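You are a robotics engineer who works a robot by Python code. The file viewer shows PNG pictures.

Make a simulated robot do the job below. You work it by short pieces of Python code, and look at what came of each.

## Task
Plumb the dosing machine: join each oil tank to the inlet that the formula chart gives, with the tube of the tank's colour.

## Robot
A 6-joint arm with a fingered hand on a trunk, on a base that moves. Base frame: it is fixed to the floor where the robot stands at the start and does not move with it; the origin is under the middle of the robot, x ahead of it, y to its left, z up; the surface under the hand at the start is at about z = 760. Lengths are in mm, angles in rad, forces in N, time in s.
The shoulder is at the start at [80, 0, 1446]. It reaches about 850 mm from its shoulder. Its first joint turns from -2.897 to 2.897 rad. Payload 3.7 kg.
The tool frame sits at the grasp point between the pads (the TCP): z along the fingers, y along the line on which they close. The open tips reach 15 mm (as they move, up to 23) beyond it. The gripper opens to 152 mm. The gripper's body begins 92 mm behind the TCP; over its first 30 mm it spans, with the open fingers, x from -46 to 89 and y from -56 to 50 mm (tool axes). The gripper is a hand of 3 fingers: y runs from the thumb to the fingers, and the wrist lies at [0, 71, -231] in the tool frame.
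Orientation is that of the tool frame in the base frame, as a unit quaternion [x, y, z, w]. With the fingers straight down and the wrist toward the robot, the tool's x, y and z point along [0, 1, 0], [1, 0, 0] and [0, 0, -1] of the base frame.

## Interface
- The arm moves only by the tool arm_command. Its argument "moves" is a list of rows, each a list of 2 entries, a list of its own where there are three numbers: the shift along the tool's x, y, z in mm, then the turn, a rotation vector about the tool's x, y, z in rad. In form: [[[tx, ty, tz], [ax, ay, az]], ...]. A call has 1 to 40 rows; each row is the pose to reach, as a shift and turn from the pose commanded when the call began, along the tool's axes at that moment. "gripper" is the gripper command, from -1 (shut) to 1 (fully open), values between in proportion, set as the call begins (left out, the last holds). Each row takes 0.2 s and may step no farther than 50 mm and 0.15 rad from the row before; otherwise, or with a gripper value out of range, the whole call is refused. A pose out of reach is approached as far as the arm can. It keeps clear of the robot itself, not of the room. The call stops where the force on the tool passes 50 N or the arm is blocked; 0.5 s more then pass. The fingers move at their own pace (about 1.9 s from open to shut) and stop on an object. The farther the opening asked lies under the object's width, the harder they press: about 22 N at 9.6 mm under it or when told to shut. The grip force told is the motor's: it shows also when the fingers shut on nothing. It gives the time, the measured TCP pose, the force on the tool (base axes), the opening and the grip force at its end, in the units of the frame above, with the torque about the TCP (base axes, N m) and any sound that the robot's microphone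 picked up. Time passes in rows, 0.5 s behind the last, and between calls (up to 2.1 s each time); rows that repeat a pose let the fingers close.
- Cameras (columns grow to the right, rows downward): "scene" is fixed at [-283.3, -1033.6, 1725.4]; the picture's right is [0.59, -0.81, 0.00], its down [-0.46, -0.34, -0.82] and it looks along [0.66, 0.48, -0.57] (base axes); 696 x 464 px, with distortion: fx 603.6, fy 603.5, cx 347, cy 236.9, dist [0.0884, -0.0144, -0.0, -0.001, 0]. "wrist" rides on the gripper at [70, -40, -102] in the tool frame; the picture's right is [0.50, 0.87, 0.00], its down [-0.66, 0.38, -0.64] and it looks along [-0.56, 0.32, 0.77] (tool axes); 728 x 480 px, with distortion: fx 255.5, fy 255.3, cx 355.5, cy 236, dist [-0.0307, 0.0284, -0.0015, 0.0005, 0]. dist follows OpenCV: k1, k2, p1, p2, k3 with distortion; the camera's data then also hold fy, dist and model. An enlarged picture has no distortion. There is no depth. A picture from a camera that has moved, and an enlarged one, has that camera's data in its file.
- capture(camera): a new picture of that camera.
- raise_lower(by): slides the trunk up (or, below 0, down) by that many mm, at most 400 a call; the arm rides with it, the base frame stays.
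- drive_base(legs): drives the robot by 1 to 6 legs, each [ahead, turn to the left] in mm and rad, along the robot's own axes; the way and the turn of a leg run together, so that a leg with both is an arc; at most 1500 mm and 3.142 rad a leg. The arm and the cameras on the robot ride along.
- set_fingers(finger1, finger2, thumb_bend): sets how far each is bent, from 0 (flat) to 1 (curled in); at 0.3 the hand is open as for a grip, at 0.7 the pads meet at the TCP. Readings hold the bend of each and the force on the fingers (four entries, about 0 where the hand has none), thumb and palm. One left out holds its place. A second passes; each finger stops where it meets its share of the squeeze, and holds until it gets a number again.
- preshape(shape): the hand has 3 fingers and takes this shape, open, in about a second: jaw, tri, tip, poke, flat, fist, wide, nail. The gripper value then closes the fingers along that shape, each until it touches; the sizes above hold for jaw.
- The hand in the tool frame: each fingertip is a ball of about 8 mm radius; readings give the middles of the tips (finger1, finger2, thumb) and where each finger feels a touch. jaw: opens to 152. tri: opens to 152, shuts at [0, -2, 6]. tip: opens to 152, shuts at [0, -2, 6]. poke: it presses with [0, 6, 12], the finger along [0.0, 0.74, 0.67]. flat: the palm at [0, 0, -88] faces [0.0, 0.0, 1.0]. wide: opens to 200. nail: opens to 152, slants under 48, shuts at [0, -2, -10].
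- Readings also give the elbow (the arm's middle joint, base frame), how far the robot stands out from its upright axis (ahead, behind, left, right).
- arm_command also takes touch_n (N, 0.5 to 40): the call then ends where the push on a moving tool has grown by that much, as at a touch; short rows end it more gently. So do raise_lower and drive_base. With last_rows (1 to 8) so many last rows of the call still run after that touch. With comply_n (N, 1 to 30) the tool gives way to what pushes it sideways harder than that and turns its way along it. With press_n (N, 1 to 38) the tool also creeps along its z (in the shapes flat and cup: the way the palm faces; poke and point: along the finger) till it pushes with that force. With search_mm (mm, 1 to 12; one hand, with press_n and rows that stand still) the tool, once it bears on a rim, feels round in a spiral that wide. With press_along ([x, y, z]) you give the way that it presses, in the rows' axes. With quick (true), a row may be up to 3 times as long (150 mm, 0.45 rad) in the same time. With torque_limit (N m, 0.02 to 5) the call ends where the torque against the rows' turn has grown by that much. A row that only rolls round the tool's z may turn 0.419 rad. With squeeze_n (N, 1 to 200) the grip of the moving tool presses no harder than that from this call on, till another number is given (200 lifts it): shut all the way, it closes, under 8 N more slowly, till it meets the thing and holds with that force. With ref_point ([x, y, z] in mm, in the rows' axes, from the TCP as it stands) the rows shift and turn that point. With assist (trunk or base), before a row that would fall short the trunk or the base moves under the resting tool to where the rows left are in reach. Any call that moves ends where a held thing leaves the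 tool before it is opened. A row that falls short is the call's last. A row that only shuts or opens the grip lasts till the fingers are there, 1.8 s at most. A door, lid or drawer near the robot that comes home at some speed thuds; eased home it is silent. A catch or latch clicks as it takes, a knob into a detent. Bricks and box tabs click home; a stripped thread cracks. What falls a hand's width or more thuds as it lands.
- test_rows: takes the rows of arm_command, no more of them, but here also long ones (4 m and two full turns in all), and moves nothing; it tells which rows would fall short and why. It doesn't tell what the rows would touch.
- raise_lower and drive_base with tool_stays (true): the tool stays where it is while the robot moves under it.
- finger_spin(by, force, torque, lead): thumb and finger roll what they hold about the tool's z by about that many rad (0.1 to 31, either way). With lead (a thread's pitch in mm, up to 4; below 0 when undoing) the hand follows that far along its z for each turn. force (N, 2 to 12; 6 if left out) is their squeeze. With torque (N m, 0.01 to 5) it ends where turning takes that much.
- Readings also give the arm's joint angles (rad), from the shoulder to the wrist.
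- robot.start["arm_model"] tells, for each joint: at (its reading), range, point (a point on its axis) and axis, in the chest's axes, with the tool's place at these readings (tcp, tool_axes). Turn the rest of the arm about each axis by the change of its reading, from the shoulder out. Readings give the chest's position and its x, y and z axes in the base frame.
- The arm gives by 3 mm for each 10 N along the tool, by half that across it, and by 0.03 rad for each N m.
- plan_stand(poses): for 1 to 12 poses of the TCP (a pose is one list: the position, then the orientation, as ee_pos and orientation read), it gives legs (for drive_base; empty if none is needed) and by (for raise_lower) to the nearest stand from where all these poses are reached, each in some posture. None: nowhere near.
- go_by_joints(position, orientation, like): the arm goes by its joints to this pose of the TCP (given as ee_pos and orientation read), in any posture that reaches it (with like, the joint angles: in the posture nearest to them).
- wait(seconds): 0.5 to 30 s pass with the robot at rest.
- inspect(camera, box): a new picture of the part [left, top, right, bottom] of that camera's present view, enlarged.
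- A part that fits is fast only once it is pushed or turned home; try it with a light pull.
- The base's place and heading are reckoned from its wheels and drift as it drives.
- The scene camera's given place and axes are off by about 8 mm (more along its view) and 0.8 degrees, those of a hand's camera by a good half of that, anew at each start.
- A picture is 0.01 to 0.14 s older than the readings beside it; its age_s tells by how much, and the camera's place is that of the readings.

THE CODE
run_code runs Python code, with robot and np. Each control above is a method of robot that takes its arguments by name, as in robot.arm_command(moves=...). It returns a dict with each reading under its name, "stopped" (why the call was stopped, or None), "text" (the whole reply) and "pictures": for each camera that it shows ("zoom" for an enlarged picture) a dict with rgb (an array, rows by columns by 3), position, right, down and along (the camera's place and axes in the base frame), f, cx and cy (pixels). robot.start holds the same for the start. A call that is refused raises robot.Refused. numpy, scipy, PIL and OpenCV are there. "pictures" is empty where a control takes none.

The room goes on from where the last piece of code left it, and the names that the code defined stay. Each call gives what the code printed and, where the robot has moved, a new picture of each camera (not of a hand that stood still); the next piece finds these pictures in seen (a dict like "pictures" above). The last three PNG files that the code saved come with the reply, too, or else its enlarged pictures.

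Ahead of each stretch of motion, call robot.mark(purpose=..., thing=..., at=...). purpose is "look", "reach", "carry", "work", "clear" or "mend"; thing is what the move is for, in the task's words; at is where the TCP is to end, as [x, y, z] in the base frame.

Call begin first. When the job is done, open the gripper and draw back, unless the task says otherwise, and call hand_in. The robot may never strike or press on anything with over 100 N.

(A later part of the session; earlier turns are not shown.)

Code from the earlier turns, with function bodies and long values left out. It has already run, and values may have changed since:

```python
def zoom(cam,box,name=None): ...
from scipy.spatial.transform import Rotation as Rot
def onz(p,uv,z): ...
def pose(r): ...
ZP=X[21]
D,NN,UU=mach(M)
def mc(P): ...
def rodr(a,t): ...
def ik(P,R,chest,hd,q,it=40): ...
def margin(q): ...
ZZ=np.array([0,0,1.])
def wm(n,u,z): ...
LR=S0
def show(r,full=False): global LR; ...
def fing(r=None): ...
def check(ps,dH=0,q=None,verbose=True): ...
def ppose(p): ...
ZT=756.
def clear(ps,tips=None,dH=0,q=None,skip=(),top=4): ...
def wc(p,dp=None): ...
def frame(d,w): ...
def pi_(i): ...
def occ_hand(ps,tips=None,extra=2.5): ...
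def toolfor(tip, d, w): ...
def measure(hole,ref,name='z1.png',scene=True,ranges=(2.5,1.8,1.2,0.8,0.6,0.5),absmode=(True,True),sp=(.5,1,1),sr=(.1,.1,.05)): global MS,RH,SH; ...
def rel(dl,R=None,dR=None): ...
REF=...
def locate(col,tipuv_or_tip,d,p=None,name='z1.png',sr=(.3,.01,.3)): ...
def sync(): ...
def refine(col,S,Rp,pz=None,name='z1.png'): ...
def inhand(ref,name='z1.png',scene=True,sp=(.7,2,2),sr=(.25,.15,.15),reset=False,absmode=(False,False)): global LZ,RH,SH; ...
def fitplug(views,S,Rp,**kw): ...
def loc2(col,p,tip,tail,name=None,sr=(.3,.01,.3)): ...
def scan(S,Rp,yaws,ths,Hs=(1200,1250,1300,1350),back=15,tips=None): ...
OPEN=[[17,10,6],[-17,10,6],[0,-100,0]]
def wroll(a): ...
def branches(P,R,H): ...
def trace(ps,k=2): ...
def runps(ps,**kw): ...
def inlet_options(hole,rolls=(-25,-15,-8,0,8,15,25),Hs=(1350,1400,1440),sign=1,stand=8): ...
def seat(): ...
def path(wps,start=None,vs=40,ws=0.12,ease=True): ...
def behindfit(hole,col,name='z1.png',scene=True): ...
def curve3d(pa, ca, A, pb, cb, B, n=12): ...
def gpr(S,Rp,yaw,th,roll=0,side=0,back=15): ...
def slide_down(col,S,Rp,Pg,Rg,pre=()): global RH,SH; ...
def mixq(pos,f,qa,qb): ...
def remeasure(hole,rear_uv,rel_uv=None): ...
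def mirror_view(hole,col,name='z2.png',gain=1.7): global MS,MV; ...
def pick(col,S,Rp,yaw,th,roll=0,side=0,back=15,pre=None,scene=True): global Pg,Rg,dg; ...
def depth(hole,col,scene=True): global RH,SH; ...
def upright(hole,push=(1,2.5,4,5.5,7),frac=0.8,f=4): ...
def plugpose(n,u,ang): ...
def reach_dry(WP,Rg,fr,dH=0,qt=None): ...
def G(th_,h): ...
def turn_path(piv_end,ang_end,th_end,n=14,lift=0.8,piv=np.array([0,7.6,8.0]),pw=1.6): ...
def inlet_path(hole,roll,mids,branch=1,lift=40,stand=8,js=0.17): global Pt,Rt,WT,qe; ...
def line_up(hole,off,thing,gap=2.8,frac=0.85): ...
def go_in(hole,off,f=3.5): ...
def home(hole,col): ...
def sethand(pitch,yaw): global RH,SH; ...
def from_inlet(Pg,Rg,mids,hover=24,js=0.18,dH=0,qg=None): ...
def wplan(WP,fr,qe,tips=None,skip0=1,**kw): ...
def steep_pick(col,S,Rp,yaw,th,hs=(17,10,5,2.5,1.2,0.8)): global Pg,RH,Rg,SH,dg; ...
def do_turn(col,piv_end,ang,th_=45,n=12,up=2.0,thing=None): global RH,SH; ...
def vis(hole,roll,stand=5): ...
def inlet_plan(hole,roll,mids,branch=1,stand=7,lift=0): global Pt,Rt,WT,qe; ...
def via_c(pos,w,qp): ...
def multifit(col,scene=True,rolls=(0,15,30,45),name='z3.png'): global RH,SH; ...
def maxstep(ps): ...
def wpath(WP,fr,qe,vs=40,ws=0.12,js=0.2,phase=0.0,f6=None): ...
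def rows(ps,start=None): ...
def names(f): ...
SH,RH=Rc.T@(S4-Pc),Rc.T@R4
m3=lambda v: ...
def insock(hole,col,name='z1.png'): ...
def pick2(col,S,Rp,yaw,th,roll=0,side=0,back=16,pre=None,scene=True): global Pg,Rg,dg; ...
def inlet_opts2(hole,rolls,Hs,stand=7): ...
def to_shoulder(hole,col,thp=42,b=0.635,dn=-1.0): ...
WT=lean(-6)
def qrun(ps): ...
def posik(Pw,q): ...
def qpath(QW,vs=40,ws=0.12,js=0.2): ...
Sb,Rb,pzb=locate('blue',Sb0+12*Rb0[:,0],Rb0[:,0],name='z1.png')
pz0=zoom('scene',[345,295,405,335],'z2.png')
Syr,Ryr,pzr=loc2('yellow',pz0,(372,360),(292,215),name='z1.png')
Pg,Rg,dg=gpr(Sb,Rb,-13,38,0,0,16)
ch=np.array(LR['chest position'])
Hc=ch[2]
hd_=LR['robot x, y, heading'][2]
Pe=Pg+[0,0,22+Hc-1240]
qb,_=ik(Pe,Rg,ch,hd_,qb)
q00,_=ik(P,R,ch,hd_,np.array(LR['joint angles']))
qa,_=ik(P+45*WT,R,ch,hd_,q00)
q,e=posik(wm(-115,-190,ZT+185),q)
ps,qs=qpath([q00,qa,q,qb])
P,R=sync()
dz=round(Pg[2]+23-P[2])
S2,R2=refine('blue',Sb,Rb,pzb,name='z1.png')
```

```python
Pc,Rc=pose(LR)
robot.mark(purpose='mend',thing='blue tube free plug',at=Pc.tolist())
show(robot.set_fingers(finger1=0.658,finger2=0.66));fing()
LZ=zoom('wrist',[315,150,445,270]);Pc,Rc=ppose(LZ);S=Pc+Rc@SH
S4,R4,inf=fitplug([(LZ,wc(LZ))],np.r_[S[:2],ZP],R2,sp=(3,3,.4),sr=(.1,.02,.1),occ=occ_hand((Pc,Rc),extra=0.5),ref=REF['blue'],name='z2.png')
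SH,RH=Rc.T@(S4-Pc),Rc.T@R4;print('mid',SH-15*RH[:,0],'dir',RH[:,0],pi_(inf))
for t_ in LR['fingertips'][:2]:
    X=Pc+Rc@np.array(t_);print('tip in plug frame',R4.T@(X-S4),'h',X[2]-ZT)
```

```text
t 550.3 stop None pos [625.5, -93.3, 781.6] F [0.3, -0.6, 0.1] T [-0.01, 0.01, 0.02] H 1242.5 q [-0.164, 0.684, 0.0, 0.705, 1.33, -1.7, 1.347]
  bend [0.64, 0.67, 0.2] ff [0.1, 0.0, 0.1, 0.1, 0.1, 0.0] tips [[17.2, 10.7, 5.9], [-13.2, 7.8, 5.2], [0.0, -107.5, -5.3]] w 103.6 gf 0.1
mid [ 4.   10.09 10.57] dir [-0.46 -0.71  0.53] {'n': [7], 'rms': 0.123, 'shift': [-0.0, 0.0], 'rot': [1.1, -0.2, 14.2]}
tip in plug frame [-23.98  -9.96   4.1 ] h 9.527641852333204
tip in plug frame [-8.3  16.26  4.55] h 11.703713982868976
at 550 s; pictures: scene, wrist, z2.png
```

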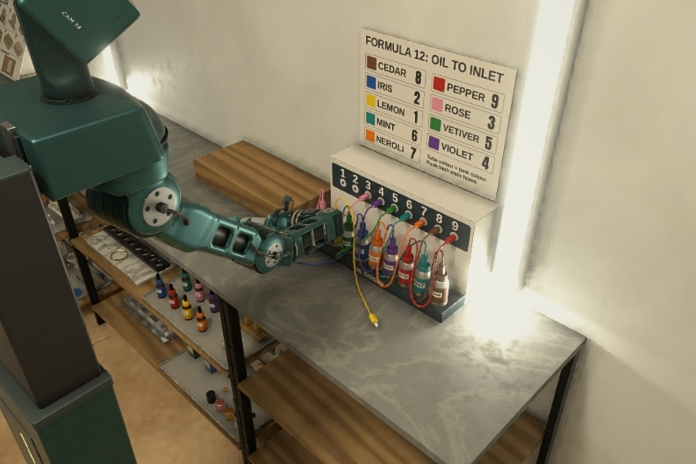

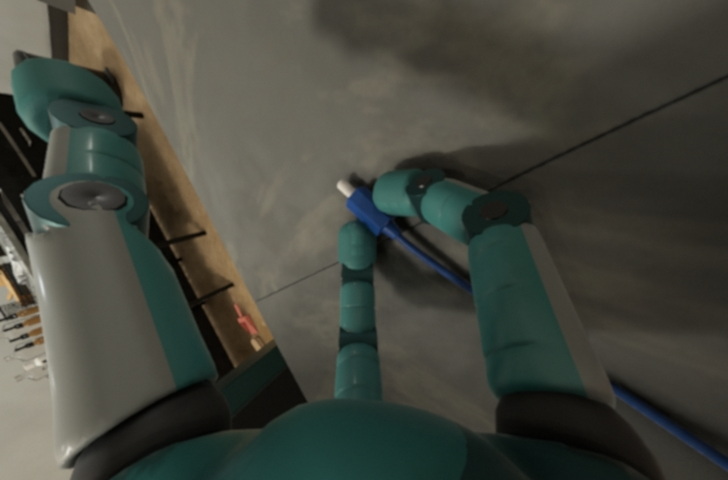

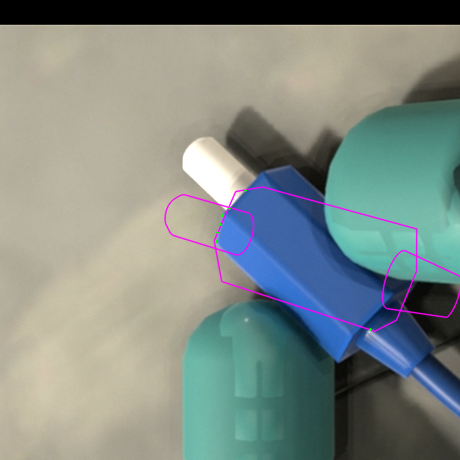

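```python
LZ=zoom('wrist',[315,150,445,270],'z1.png');Pc,Rc=ppose(LZ);cw_=wc(LZ)
w0=robot.capture(camera='wrist')['pictures']['wrist'];c0=wc(w0)
a=onz(c0,(340.5,183.5),ZP);b=onz(c0,(397,236),ZP);d_=(a-b)/np.linalg.norm(a-b);print(np.linalg.norm(a-b),d_@NN)
S4,R4,inf=fitplug([(LZ,cw_)],a-12*d_,frame(d_,ZZ),sp=(3,3,.4),sr=(.15,.02,.1),occ=occ_hand((Pc,Rc),extra=0.5),ref=REF['blue'],name='z2.png')
SH,RH=Rc.T@(S4-Pc),Rc.T@R4;print('mid',SH-15*RH[:,0],'dir',RH[:,0],pi_(inf))
for t_ in LR['fingertips'][:2]:
    X=Pc+Rc@np.array(t_);print('tip in plug frame',R4.T@(X-S4),'h',X[2]-ZT)
```

```text
43.70400568757227 -0.36500044275439714
mid [ 1.14 10.09  9.91] dir [-0.02 -0.79  0.61] {'n': [55], 'rms': 0.079, 'shift': [0.0, -0.0], 'rot': [-2.4, -0.2, -0.0]}
tip in plug frame [-18.27 -16.09   2.2 ] h 9.623502983301023
tip in plug frame [-15.77  14.16   5.65] h 11.79688666667414
at 551 s; pictures: z1.png, z2.png
```

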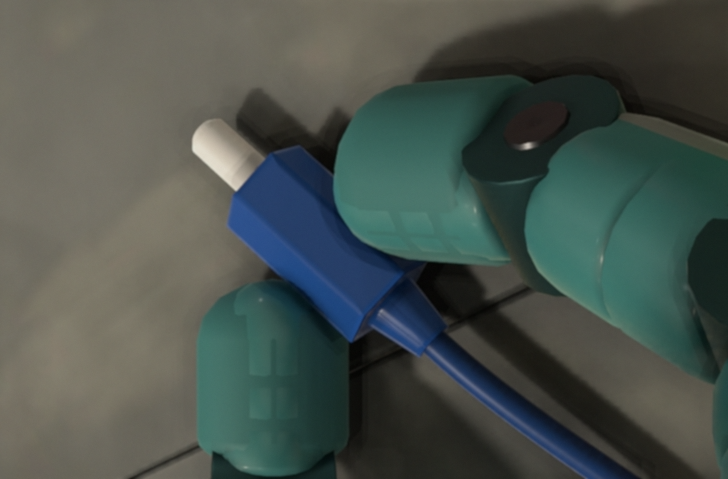

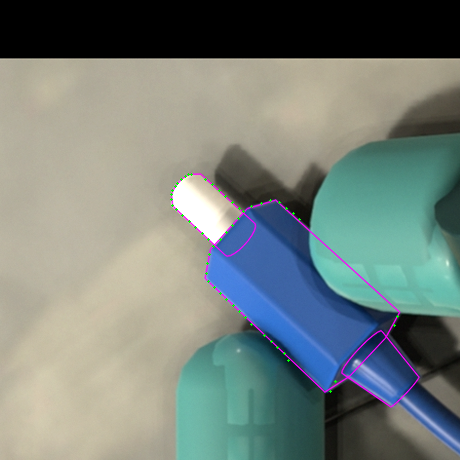

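```python
show(robot.set_fingers(finger1=0.662));fing()
show(robot.arm_command(moves=rel([-1.0*ZZ+0.5*Rc[:,0],-2.0*ZZ+0.8*Rc[:,0]]),touch_n=2.5));fing()
show(robot.set_fingers(finger1=0.8,finger2=0.8));fing()
inhand(REF['blue'],name='z3.png',scene=False);seat()
```

```text
t 551.8 stop None pos [625.5, -93.5, 781.9] F [0.2, 0.3, 0.3] T [0.0, 0.0, -0.01] H 1242.5 q [-0.164, 0.684, 0.0, 0.705, 1.33, -1.7, 1.347]
  > touch: [[7.1, 9.9, 7.5], [-8.7, 10.3, 9.5], -]
  bend [0.67, 0.66, 0.2] ff [1.2, 1.3, 0.0, 0.0, 0.0, 0.1] tips [[13.6, 8.2, 6.6], [-13.9, 7.4, 7.4], [0.0, -107.5, -5.3]] w 100.6 gf 1.4
t 552.7 stop None pos [627.4, -90.9, 780.7] F [1.2, -0.3, 1.7] T [0.0, 0.03, 0.0] H 1242.5 q [-0.166, 0.688, 0.0, 0.702, 1.332, -1.696, 1.347]
  > touch: [[5.7, 9.7, 8.4], [-11.6, 12.1, 14.0], -]
  bend [0.67, 0.65, 0.2] ff [0.9, 2.9, 0.1, 0.0, 0.1, 0.0] tips [[11.8, 7.2, 6.5], [-15.5, 8.8, 6.3], [0.0, -107.5, -5.3]] w 100.1 gf 1.8
t 553.8 stop None pos [626.8, -90.3, 780.8] F [0.3, 0.6, 0.3] T [-0.04, 0.01, -0.03] H 1242.5 q [-0.166, 0.686, 0.0, 0.702, 1.332, -1.698, 1.347]
  > touch: [[4.9, 8.1, 8.5], [-7.9, 8.7, 8.4], -]
  bend [0.69, 0.66, 0.2] ff [6.6, 6.6, 0.0, 0.0, 0.0, 0.0] tips [[9.2, 6.1, 4.6], [-14.3, 7.9, 5.6], [0.0, -107.5, -5.3]] w 97.8 gf 6.3
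inhand mid [-0.65  8.73  9.34] tip [ -3.35 -12.5   25.8 ] pitch 37.8 yaw -5.8 {'n': [44], 'rms': 0.052, 'shift': [-0.0, 0.0], 'rot': [-5.2, -0.3, 4.5]}
pinch 16.0 behind the shoulder, 4.4 off the axis
at 554 s; pictures: scene, wrist, z3.png
```

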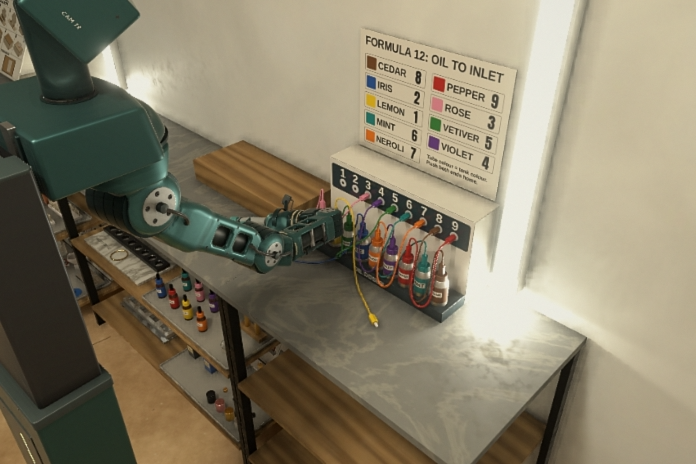

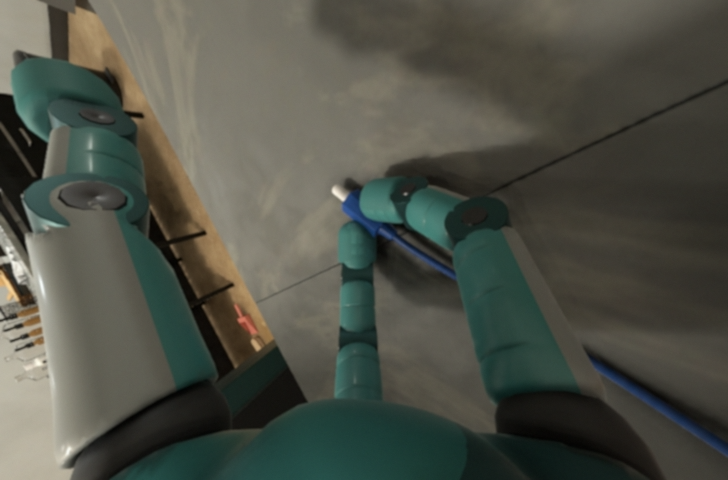

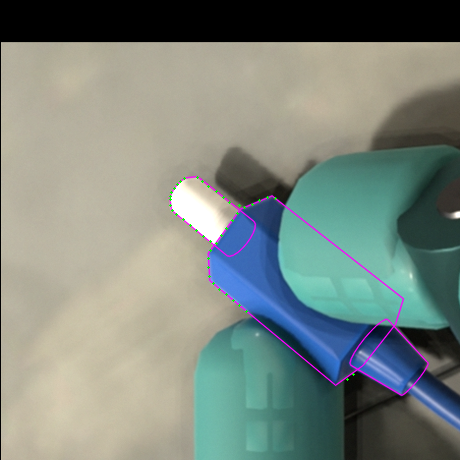

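```python
inlet_options('I1',rolls=(-10,-5,0,5),Hs=(1380,1400),sign=1)
Pt,Rt=toolfor(D['I1']-7*NN,NN,wroll(-3))
robot.mark(purpose='carry',thing='blue tube free plug to inlet 2',at=Pt.tolist())
show(robot.raise_lower(by=158));fing()
inhand(REF['blue'],name='z3.png',scene=False);seat()
ps,c=inlet_plan('I1',-3,[(-135,-215,205,0.38),(-85,-160,228,0.74)],branch=1,stand=7)
print(maxstep(ps),vis('I1',-3))
```

```text
1380 -10 m0.31 [-0.42  0.43  0.    1.26  2.07  0.65  0.91] thumb over top 13 n 107
1380 -5 m0.33 [-0.39  0.41  0.    1.31  2.15  0.63  0.91] thumb over top 13 n 107
1380 0 m0.35 [-0.36  0.39  0.    1.34  2.23  0.61  0.92] thumb over top 13 n 107
1380 5 m0.37 [-0.33  0.38  0.    1.37  2.31  0.59  0.92] thumb over top 12 n 107
1400 -10 m0.34 [-0.42  0.43  0.    1.18  1.98  0.62  1.03] thumb over top 13 n 107
1400 -5 m0.37 [-0.39  0.41  0.    1.23  2.06  0.59  1.03] thumb over top 13 n 107
1400 0 m0.39 [-0.36  0.4   0.    1.27  2.14  0.57  1.03] thumb over top 13 n 107
1400 5 m0.42 [-0.33  0.38  0.    1.3   2.22  0.54  1.03] thumb over top 12 n 107
t 556.2 stop None pos [626.0, -91.4, 937.4] F [0.1, 0.8, -0.5] T [0.01, -0.02, 0.0] H 1400.9 q [-0.168, 0.684, 0.0, 0.702, 1.332, -1.696, 1.347]
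  > touch: [[4.2, 7.9, 7.9], [-8.1, 9.3, 8.1], -]
  bend [0.69, 0.66, 0.2] ff [5.8, 5.9, 0.0, 0.0, 0.0, 0.0] tips [[9.2, 6.1, 4.6], [-14.3, 7.9, 5.6], [0.0, -107.5, -5.3]] w 97.8 gf 5.4
inhand mid [-1.9   9.31 11.53] tip [ -4.24 -12.67  27.04] pitch 35.2 yaw -5.0 {'n': [40], 'rms': 0.038, 'shift': [-0.0, 0.0], 'rot': [-0.0, -2.5, -1.1]}
pinch 16.8 behind the shoulder, 6.6 off the axis
phase 0 rows 22 j6 near 0 [-0.16 -0.01  0.13] margin 0.32 every row is in reach
[[-151, -266, 177], [-150, -263, 179], [-150, -259, 182], [-148, -254, 185], [-147, -248, 188], [-145, -242, 191], [-143, -235, 195], [-140, -228, 199], [-137, -220, 203], [-133, -211, 207], [-128, -202, 212], [-120, -192, 218], [-110, -182, 223], [-99, -171, 226], [-86, -161, 228], [-69, -150, 227], [-47, -140, 224], [-23, -133, 219], [-2, -131, 210], [12, -132, 200], [21, -132, 194], [27, -132, 190], [27, -132, 190]]
  clear [('f15', 'plugI2', np.float64(12.6), 21), ('th6', 'mach', np.float64(13.3), 21), ('th5', 'mach', np.float64(14.1), 21), ('f14', 'plugI2', np.float64(14.8), 21)]
press pose rows 5 ok True margin 0.41 maxstep 0.06 min|j6| 0.39 elbow z 1091 end [-0.34  0.38  0.    1.21  2.    0.39  1.11]
  clear [('f14', 'plugI2', np.float64(6.0), 1), ('f15', 'plugI2', np.float64(9.4), 1), ('f13', 'plugI2', np.float64(15.8), 1), ('th5', 'mach', np.float64(15.9), 0)]
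(0.11734934990603031, np.float64(25.250378049309056)) [(4.1, 'f15'), (4.5, 'f16')]
at 556 s; pictures: scene, wrist, z3.png
```

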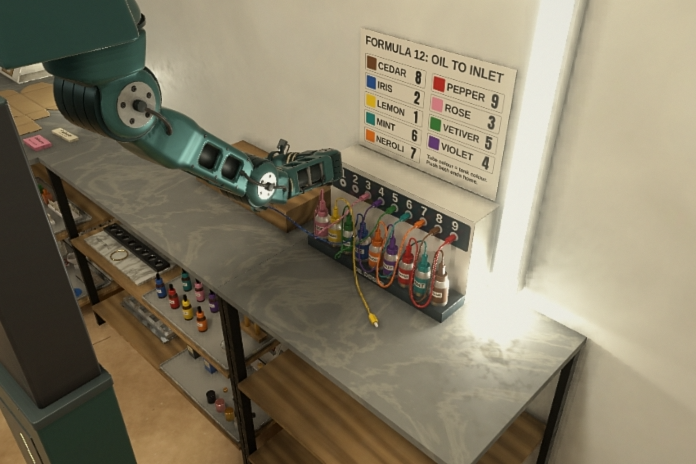

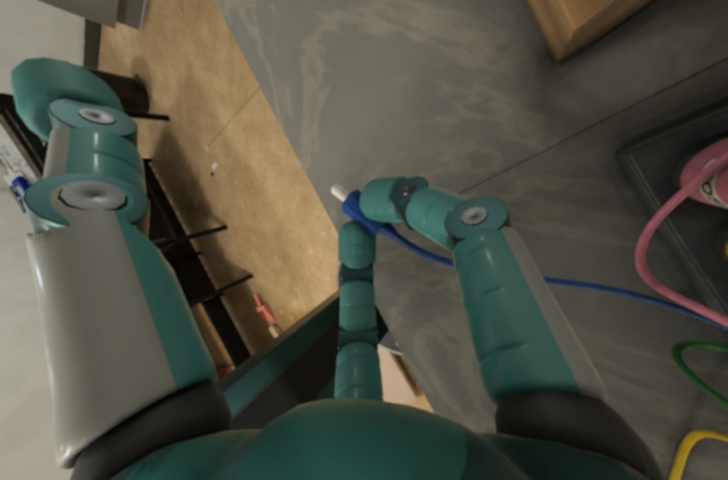

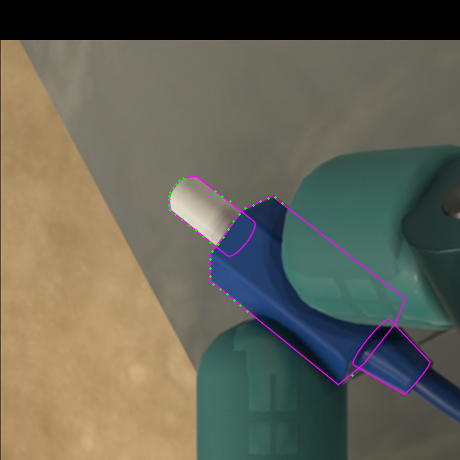

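```python
runps(ps);fing()
if np.linalg.norm(np.array(LR['ee_pos'])-Pt)<6: off=measure('I1',REF['blue'])
```

```text
t 561.0 stop None pos [783.4, -249.7, 951.5] F [-0.7, 0.3, -0.6] T [-0.03, -0.03, 0.01] H 1400.9 q [-0.374, 0.438, 0.0, 1.241, 2.222, 0.607, 0.897]
  > touch: [[4.1, 8.2, 8.0], [-7.1, 7.9, 7.4], -]
  bend [0.69, 0.67, 0.2] ff [5.4, 5.4, 0.0, 0.1, 0.0, 0.1] tips [[9.2, 6.1, 4.6], [-12.8, 7.9, 6.4], [0.0, -107.5, -5.3]] w 97.7 gf 4.9
inhand tip [ -3.81 -13.33  27.42] pitch 32.5 yaw -4.6 {'n': [45, 21], 'rms': 0.051, 'shift': [-0.0, 0.0, 0.95, 1.54], 'rot': [-1.0, -2.6, -0.8]} hole w 0.65 r 3.51 s 0.68 r 3.47
  hole-tip (n,u,z) wrist+pose [ 3.73  4.32 -1.81]
  hole-tip (n,u,z) two views  [ 4.27  3.69 -3.22] skew [0.4, 0.4] [0.5, 0.5]
  plug dir (n,u,z) [1.   0.01 0.04] pose [ 784.   -248.55  951.95] [783.4, -249.7, 951.5]
at 561 s; pictures: scene, wrist, z1.png
```

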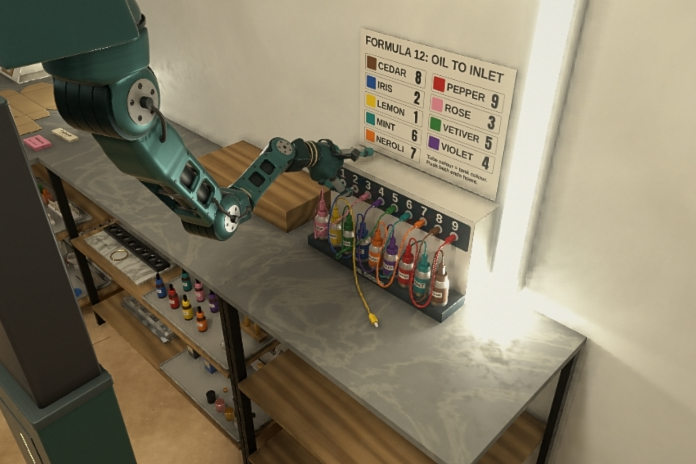

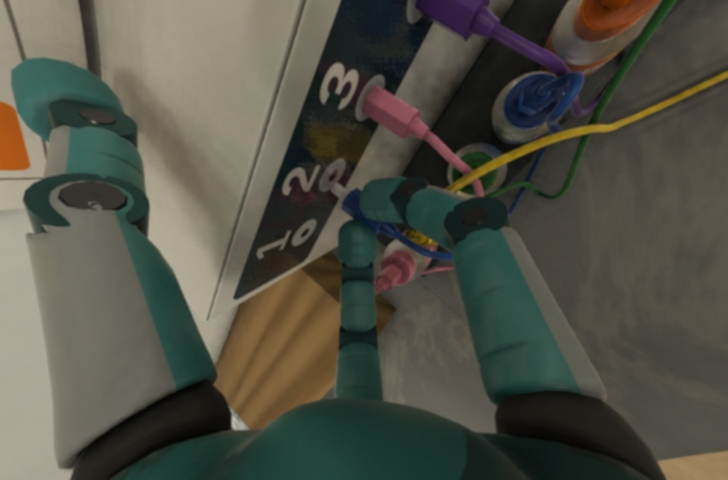

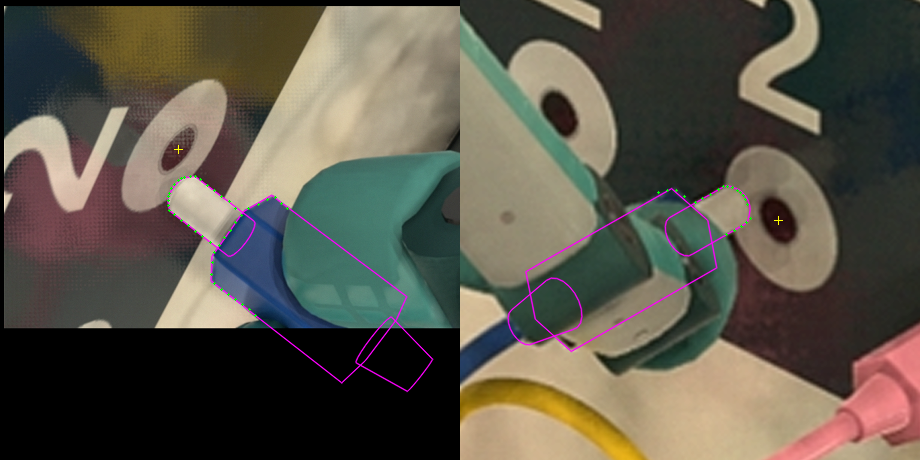

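```python
line_up('I1',off,'blue tube plug into inlet 2',frac=0.7);fing()
off=measure('I1',REF['blue'])
clear([pose(LR)],top=3)
```

```text
t 561.8 stop None pos [783.7, -255.5, 949.2] F [0.4, 0.8, 0.5] T [0.02, -0.03, -0.01] H 1400.9 q [-0.356, 0.449, 0.0, 1.229, 2.281, 0.607, 0.838]
  > touch: [[3.7, 8.0, 7.7], [-6.7, 8.0, 8.0], -]
  bend [0.69, 0.67, 0.2] ff [5.2, 5.4, 0.1, 0.0, 0.1, 0.0] tips [[9.2, 6.1, 4.6], [-12.8, 7.9, 6.4], [0.0, -107.5, -5.3]] w 97.7 gf 5.4
inhand tip [ -3.75 -13.37  27.39] pitch 32.4 yaw -4.5 {'n': [43, 22], 'rms': 0.049, 'shift': [-0.0, 0.0, 0.43, 3.69], 'rot': [-0.5, -0.1, -0.1]} hole w 0.71 r 3.42 s 0.58 r 3.32
  hole-tip (n,u,z) wrist+pose [2.55 0.05 1.84]
  hole-tip (n,u,z) two views  [ 2.72 -0.33  0.75] skew [0.2, 0.2] [0.3, 0.3]
  plug dir (n,u,z) [1.   0.   0.01] pose [ 783.1  -253.93  947.63] [783.7, -255.5, 949.2]
  clear [('f15', 'plugI2', np.float64(7.6), 0), ('th6', 'mach', np.float64(9.2), 0), ('f14', 'plugI2', np.float64(9.8), 0)]
at 562 s; pictures: scene, wrist, z1.png
```

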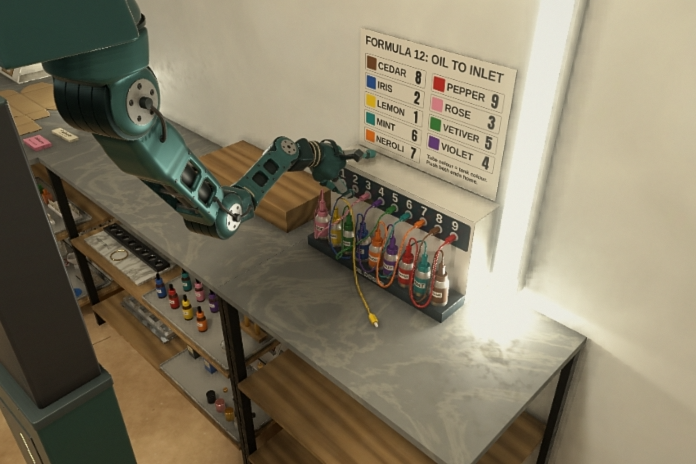

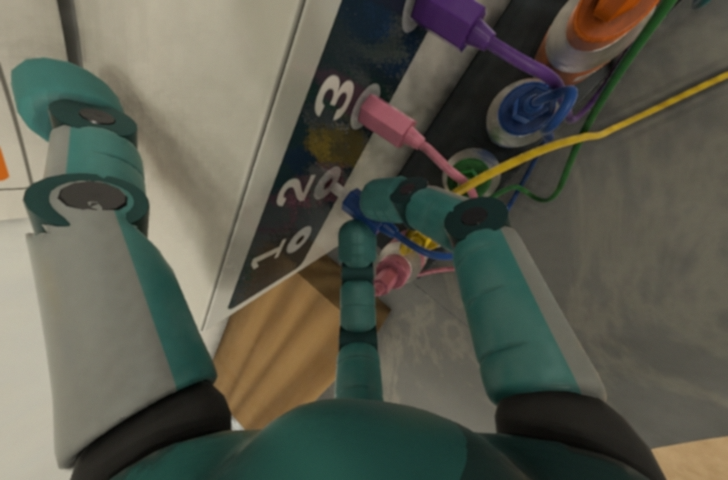

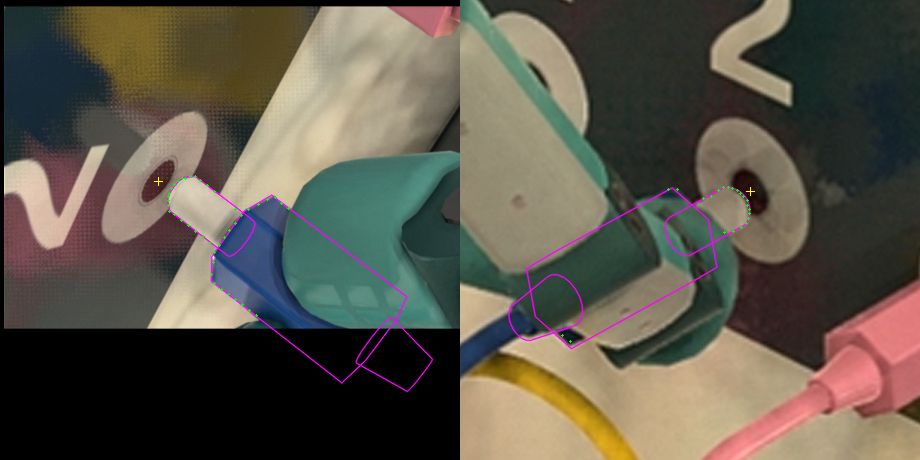

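```python
go_in('I1',off,f=3.5)
```

```text
t 564.1 stop stopped in row 9: the force on the tool changed by as much as was asked; the commanded pose now lies on the row's line, as far along as the tool got pos [791.0, -255.1, 949.0] F [-0.9, -0.5, -0.2] T [-0.05, 0.03, 0.0] H 1400.9 q [-0.351, 0.475, 0.0, 1.19, 2.271, 0.593, 0.852]
  > touch: [[4.0, 8.0, 9.4], [-7.5, 8.4, 8.9], -]
  bend [0.69, 0.67, 0.2] ff [5.5, 5.3, 0.0, 0.0, 0.1, 0.0] tips [[9.2, 6.1, 4.6], [-12.5, 7.5, 5.1], [0.0, -107.5, -5.3]] w 97.7 gf 5.4
moved 4.511669798977623 deep by the arm
at 564 s; pictures: scene, wrist, z1.png, z2.png
```

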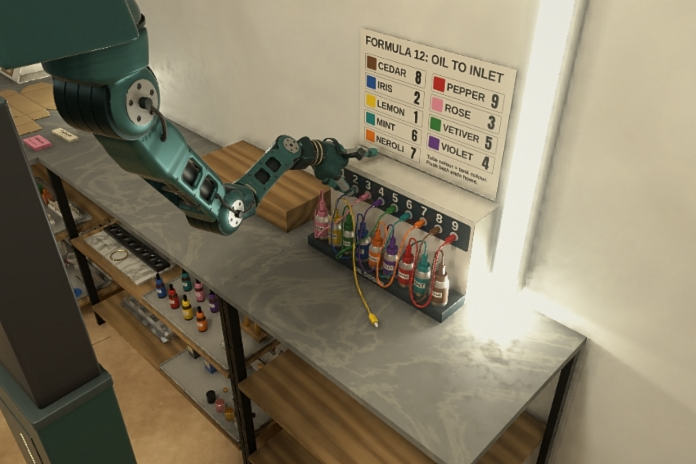

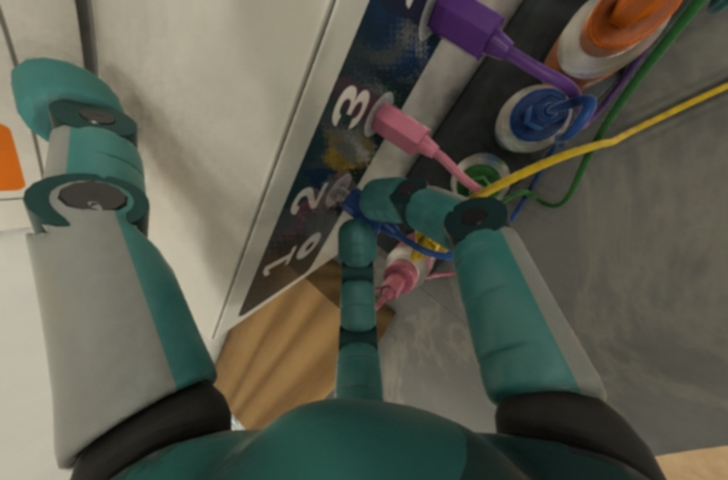

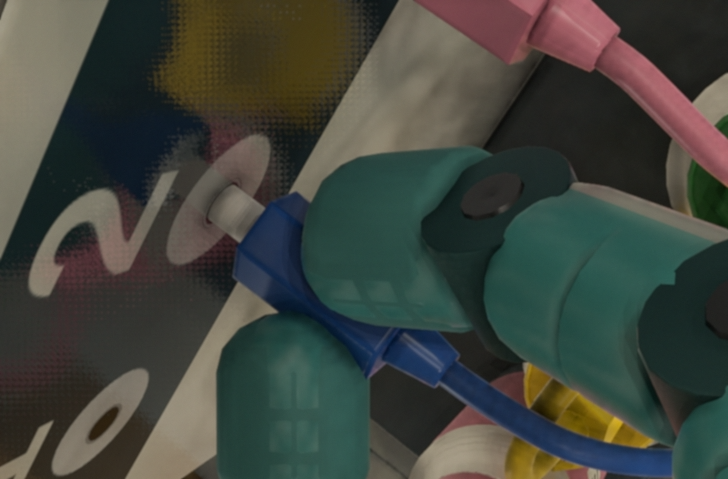

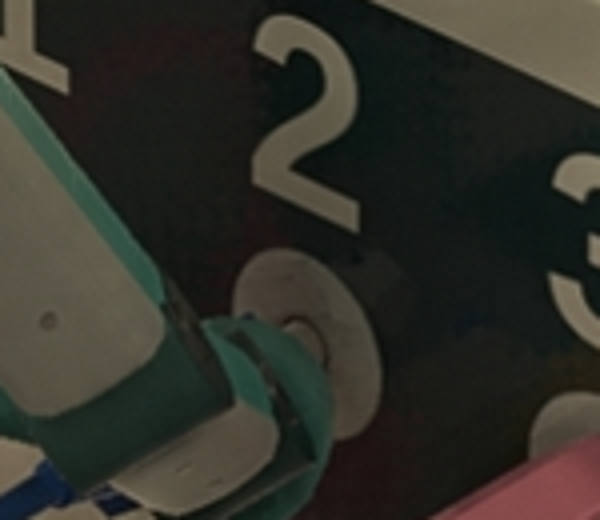

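```python
depth('I1','blue',scene=False)
```

```text
shoulder-hole [-8.89  0.37 -2.63] dir [ 1.   -0.01  0.03] {'n': [33], 'rms': 0.074, 'shift': [-0.0, -0.0], 'rot': [6.0, -1.0, 0.2]}
pinch 16.9 behind the shoulder, 9.1 off the axis
at 564 s; pictures: z1.png
```

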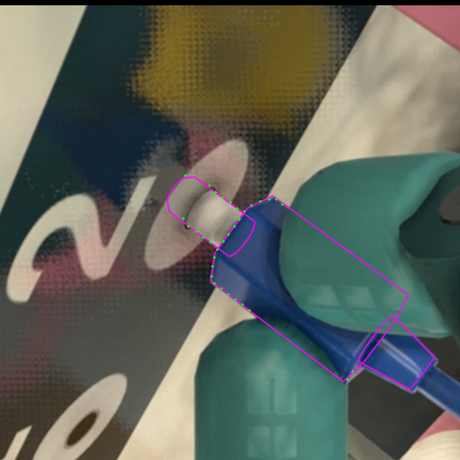

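```python
Pc,Rc=sync();S=Pc+Rc@SH;d_=Rc@RH[:,0];piv=S+10*d_;rv=np.cross(d_,NN)*0.7
ps=[]
for k,s in enumerate((0.6,1.8,3.2,4.6,6.0)):
    f_=min(1,(k+1)/2);Q=Rot.from_rotvec(rv*f_).as_matrix();ps.append((piv+Q@(Pc-piv)+NN*s+0.7*f_*ZZ,Q@Rc))
ok,q=check(ps);clear(ps);assert ok
show(robot.arm_command(moves=rows(ps),touch_n=3.5));fing()
depth('I1','blue',scene=False)
```

```text
rows 5 ok True margin 0.35 maxstep 0.02 min|j6| 0.60 elbow z 1115 end [-0.34  0.51  0.    1.15  2.29  0.6   0.84]
  clear [('f14', 'plugI2', np.float64(5.4), 4), ('th6', 'mach', np.float64(9.0), 1), ('f15', 'plugI2', np.float64(9.1), 0), ('th5', 'mach', np.float64(10.3), 1)]
t 565.5 stop stopped in row 5: the force on the tool changed by as much as was asked; the commanded pose now lies on the row's line, as far along as the tool got pos [793.8, -255.4, 951.3] F [0.5, 0.4, 0.3] T [0.02, 0.0, 0.01] H 1400.9 q [-0.351, 0.496, 0.0, 1.173, 2.299, 0.614, 0.827]
  > touch: [[4.6, 8.0, 10.1], [-6.5, 8.1, 8.1], -]
  bend [0.69, 0.68, 0.2] ff [5.3, 5.1, 0.0, 0.0, 0.0, 0.1] tips [[9.2, 6.1, 4.6], [-12.5, 7.5, 5.1], [0.0, -107.5, -5.3]] w 97.7 gf 5.6
shoulder-hole [-5.95  0.91 -2.04] dir [1.   0.   0.01] {'n': [34], 'rms': 0.067, 'shift': [-0.0, 0.0], 'rot': [2.4, 0.1, 0.1]}
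pinch 16.6 behind the shoulder, 9.2 off the axis
at 566 s; pictures: scene, wrist, z1.png
```

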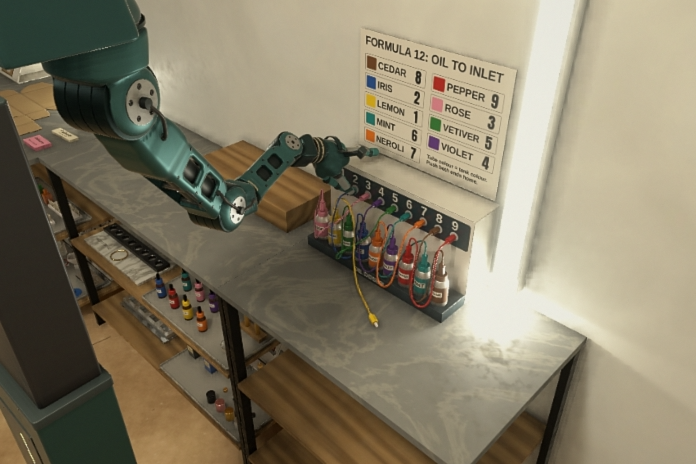

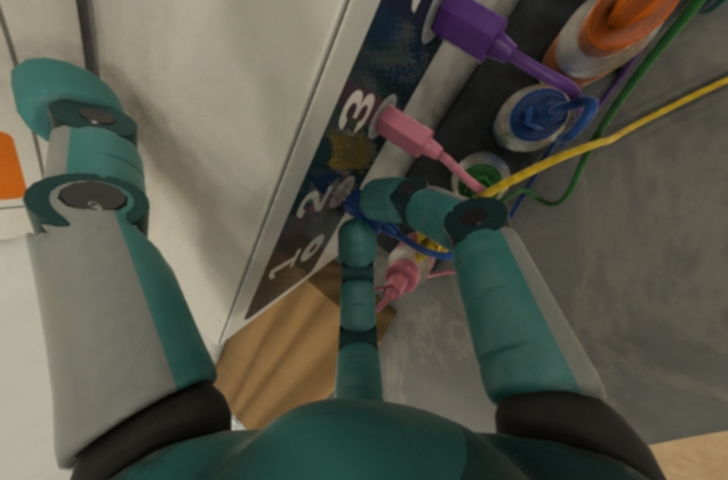

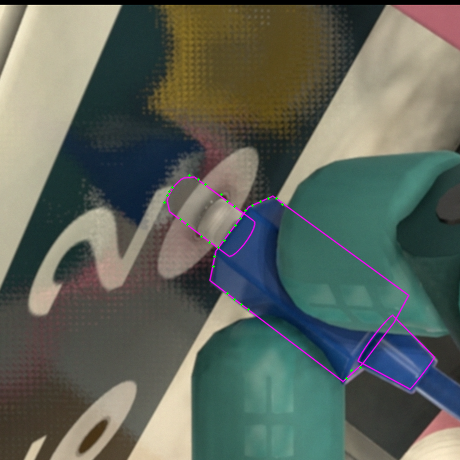

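```python
print(to_shoulder('I1','blue',thp=42,b=0.64))
```

```text
t 566.6 stop None pos [794.3, -255.6, 951.2] F [-1.1, 0.4, 0.3] T [0.01, 0.01, 0.01] H 1400.9 q [-0.351, 0.497, 0.0, 1.173, 2.297, 0.614, 0.829]
shoulder-hole [-5.86  0.82 -2.19] moved in hand [-0.13  0.44 -0.09] dir [1.   0.02 0.03] {'n': [47], 'rms': 0.07, 'shift': [0.0, -0.0], 'rot': [6.3, -1.4, -1.1]}
rows 3 ok True margin 0.42 maxstep 0.13 min|j6| 0.41 elbow z 1091 end [-0.35  0.34  0.    1.27  2.02  0.41  1.09]
  clear [('f15', 'plugI2', np.float64(3.4), 3), ('f14', 'plugI2', np.float64(5.4), 3), ('f16', 'plugI2', np.float64(9.8), 0), ('th6', 'mach', np.float64(10.4), 0)]
t 567.5 stop None pos [774.1, -250.7, 940.2] F [-0.3, 0.1, -0.4] T [0.01, -0.04, 0.03] H 1400.9 q [-0.347, 0.335, 0.0, 1.276, 2.039, 0.405, 1.065]
t 568.9 stop None pos [774.9, -251.4, 939.4] F [1.2, 0.3, -0.8] T [0.02, -0.02, 0.01] H 1400.9 q [-0.347, 0.337, 0.0, 1.272, 2.04, 0.405, 1.065]
  bend [0.72, 0.72, 0.2] ff [0.0, 0.0, 0.1, 0.0, 0.1, 0.0] tips [[6.0, 4.4, -0.1], [-6.0, 3.1, 1.0], [0.0, -107.5, -5.3]] w 95.1 gf 0.0
True
at 569 s; pictures: scene, wrist, z1.png, z2.png, z3.png
```

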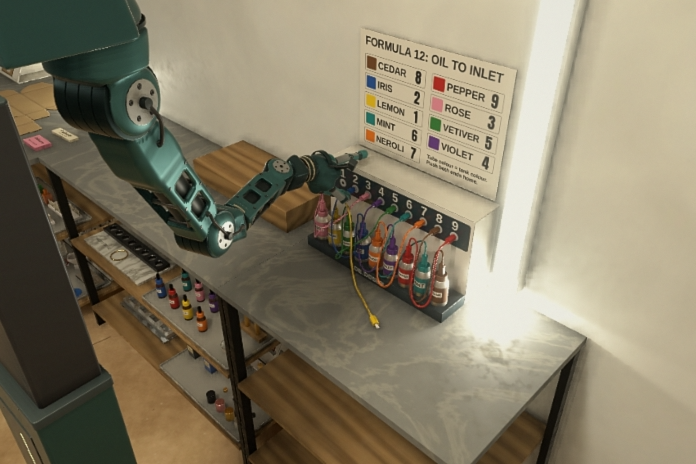

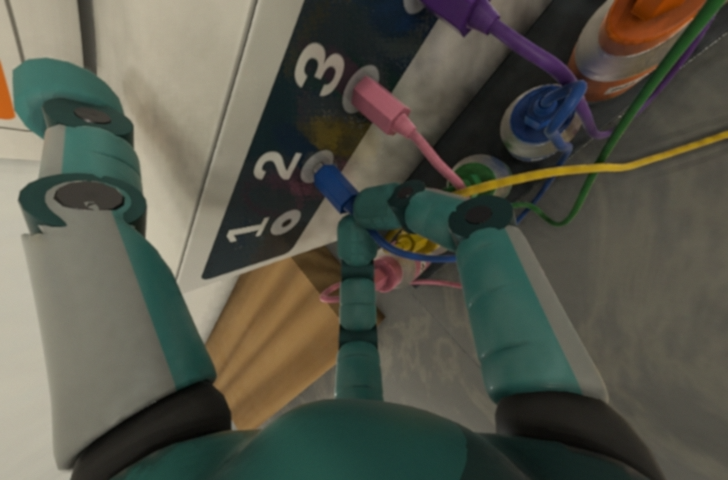

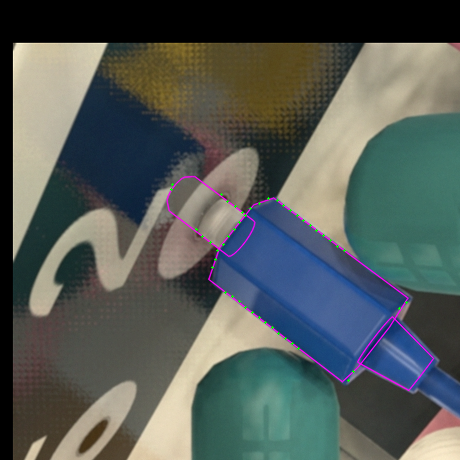

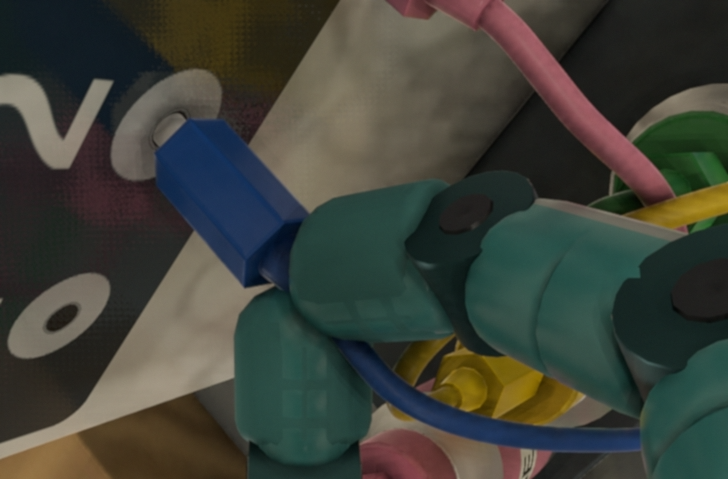

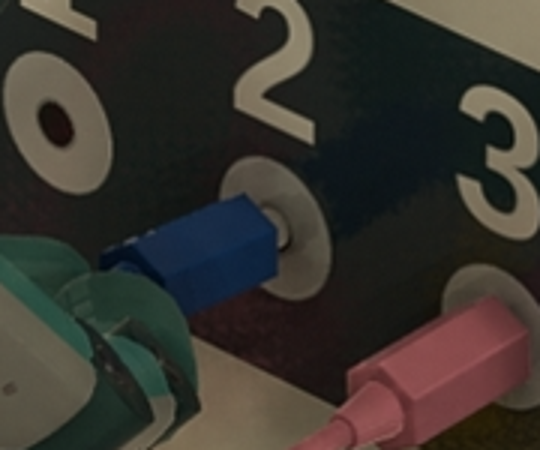

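```python
home('I1','blue')
```

```text
t 571.0 stop stopped in row 8: the force on the tool changed by as much as was asked; the commanded pose now lies on the row's line, as far along as the tool got pos [782.7, -252.4, 935.8] F [-3.3, 1.5, -1.3] T [0.01, 0.0, -0.02] H 1400.8 q [-0.34, 0.367, 0.0, 1.215, 1.998, 0.394, 1.117]
  > touch: [[5.2, -2.7, 8.1], -, -]
  > heard: snap
went 7.3
  bend [0.73, 0.72, 0.28] ff [4.1, 0.0, 0.1, 0.1, 0.0, 0.1] tips [[5.4, 2.8, -1.5], [-6.5, 3.9, 0.0], [-0.1, -105.0, -4.3]] w 93.2 gf 1.9
t 572.0 stop None pos [778.5, -251.1, 937.9] F [7.7, -0.5, 0.4] T [0.0, 0.01, 0.08] H 1399.2 q [-0.346, 0.344, 0.0, 1.257, 2.019, 0.401, 1.091]
['T0', 'T2', 'T3', 'T7', 'T8', 'I7', 'T6', 'I8', 'T5', 'I3', 'I5', 'T4', 'I6', 'I2', 'I4', 'T1', 'I1']
at 572 s; pictures: scene, wrist, z2.png, z3.png
```

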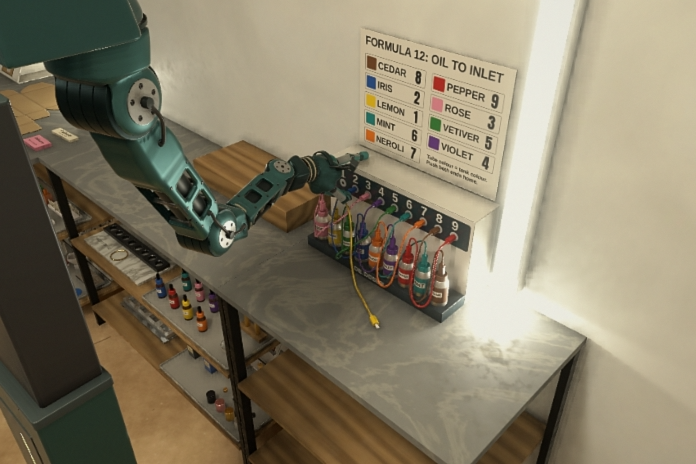

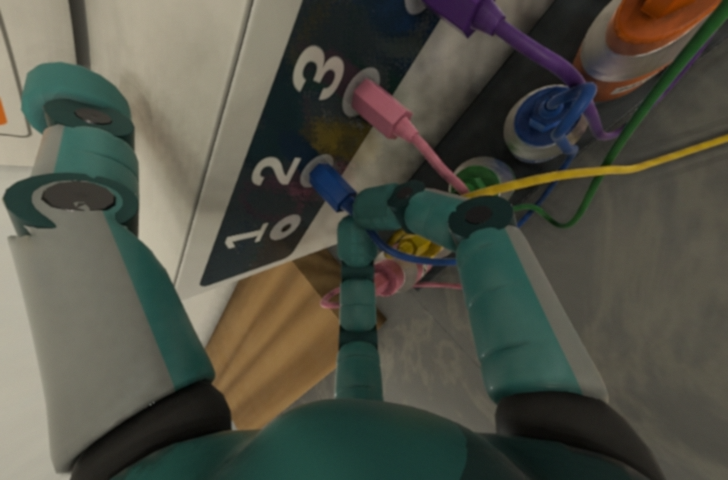

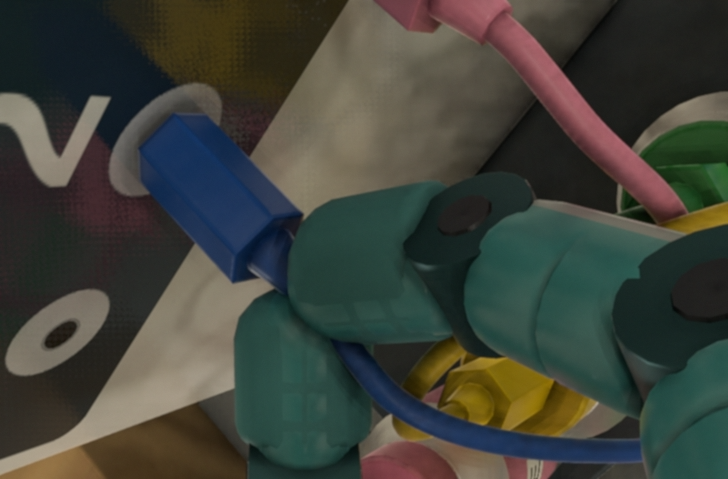

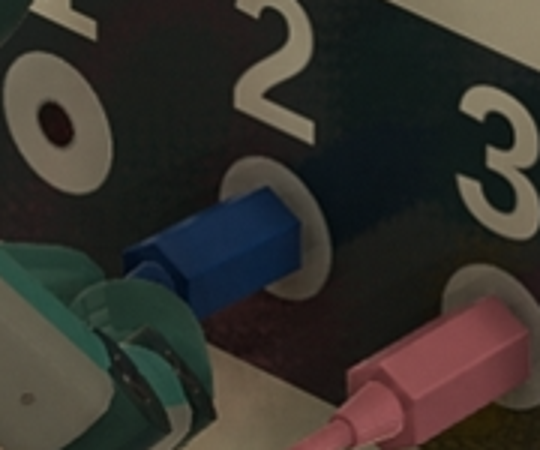

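```python
Pc,Rc=sync()
robot.mark(purpose='clear',thing='blue tube plug in inlet 2',at=(Pc-12*NN+32*ZZ).tolist())
show(robot.set_fingers(finger1=0.64,finger2=0.64));fing()
Syr,Ryr,pzr=locate('yellow',Syr+12*Ryr[:,0],Ryr[:,0],name='z1.png')
scan(Syr,Ryr,(8,13),(34,38),Hs=(1250,1300,1340,1370,1400),tips=OPEN)
sethand(36,4)
inlet_options('I0',rolls=(-8,0,8,15,22),Hs=(1350,1400),sign=-1)
for r in (-8,0,8,15,22): print(r,vis('I0',r))
pz0=zoom('scene',[300,170,440,330],'z2.png')
```

```text
t 573.2 stop None pos [772.7, -252.0, 936.6] F [-0.2, 1.4, 0.8] T [0.02, -0.01, -0.02] H 1400.5 q [-0.347, 0.335, 0.0, 1.265, 2.026, 0.408, 1.084]
  bend [0.64, 0.64, 0.25] ff [0.0, 0.0, 0.0, 0.0, 0.0, 0.0] tips [[16.3, 9.8, 6.5], [-16.5, 10.4, 6.6], [0.9, -107.5, -4.8]] w 102.9 gf 0.1
yellow S [ 575.06 -484.68  766.51] m [-142.08  129.18  766.51] dir n,u -0.445 0.896 {'n': [77], 'rms': 0.087, 'shift': [-0.0, -0.0], 'rot': [-6.0, 0.1, 1.0]}
8 34 ['1250 m0.06 j4 0.7', '--', '--', '--', '--']  clear [('wrist', 'plugT3', np.float64(19.3), 0), ('wrist', 'plugT2', np.float64(24.6), 0)]
8 38 ['1250 m0.06 j4 0.5', '--', '--', '--', '--']  clear [('wrist', 'plugT3', np.float64(13.6), 0), ('wrist', 'plugT2', np.float64(14.5), 0)]
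13 34 ['1250 m0.10 j4 0.9', '1300 m0.21 j4 0.2', '--', '--', '--']  clear [('wrist', 'plugT3', np.float64(34.2), 0), ('wrist', 'plugT2', np.float64(37.1), 0)]
13 38 ['1250 m0.09 j4 0.7', '--', '--', '--', '--']  clear [('wrist', 'plugT2', np.float64(29.3), 0), ('wrist', 'plugT3', np.float64(30.4), 0)]
1350 -8 m0.39 [-0.43  0.46  0.    1.39 -0.68 -0.66 -2.61] thumb over top 11 n 109
1350 0 m0.42 [-0.38  0.43  0.    1.44 -0.56 -0.63 -2.58] thumb over top 12 n 109
1350 8 m0.45 [-0.34  0.4   0.    1.47 -0.45 -0.58 -2.55] thumb over top 12 n 109
1350 15 m0.47 [-0.29  0.38  0.    1.48 -0.34 -0.54 -2.53] thumb over top 11 n 109
1350 22 m0.49 [-0.25  0.36  0.    1.48 -0.23 -0.48 -2.52] thumb over top 8 n 109
1400 -8 m0.62 [-0.43  0.45  0.    1.21 -0.87 -0.53 -2.38] thumb over top 11 n 109
1400 0 m0.63 [-0.38  0.42  0.    1.26 -0.74 -0.48 -2.37] thumb over top 12 n 109
1400 8 m0.64 [-0.34  0.39  0.    1.3  -0.62 -0.42 -2.36] thumb over top 12 n 109
1400 15 m0.64 [-0.29  0.37  0.    1.31 -0.5  -0.37 -2.36] thumb over top 11 n 109
1400 22 m0.63 [-0.25  0.35  0.    1.3  -0.37 -0.3  -2.37] thumb over top 8 n 109
-8 [(3.3, 'f15'), (4.1, 'f14')]
0 [(5.4, 'f15'), (6.4, 'f16')]
8 [(8.0, 'f15'), (8.1, 'f16')]
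15 [(9.7, 'f11'), (9.7, 'f16')]
22 [(-0.2, 'body'), (9.8, 'f10')]
at 573 s; pictures: scene, wrist, z1.png, z2.png
```

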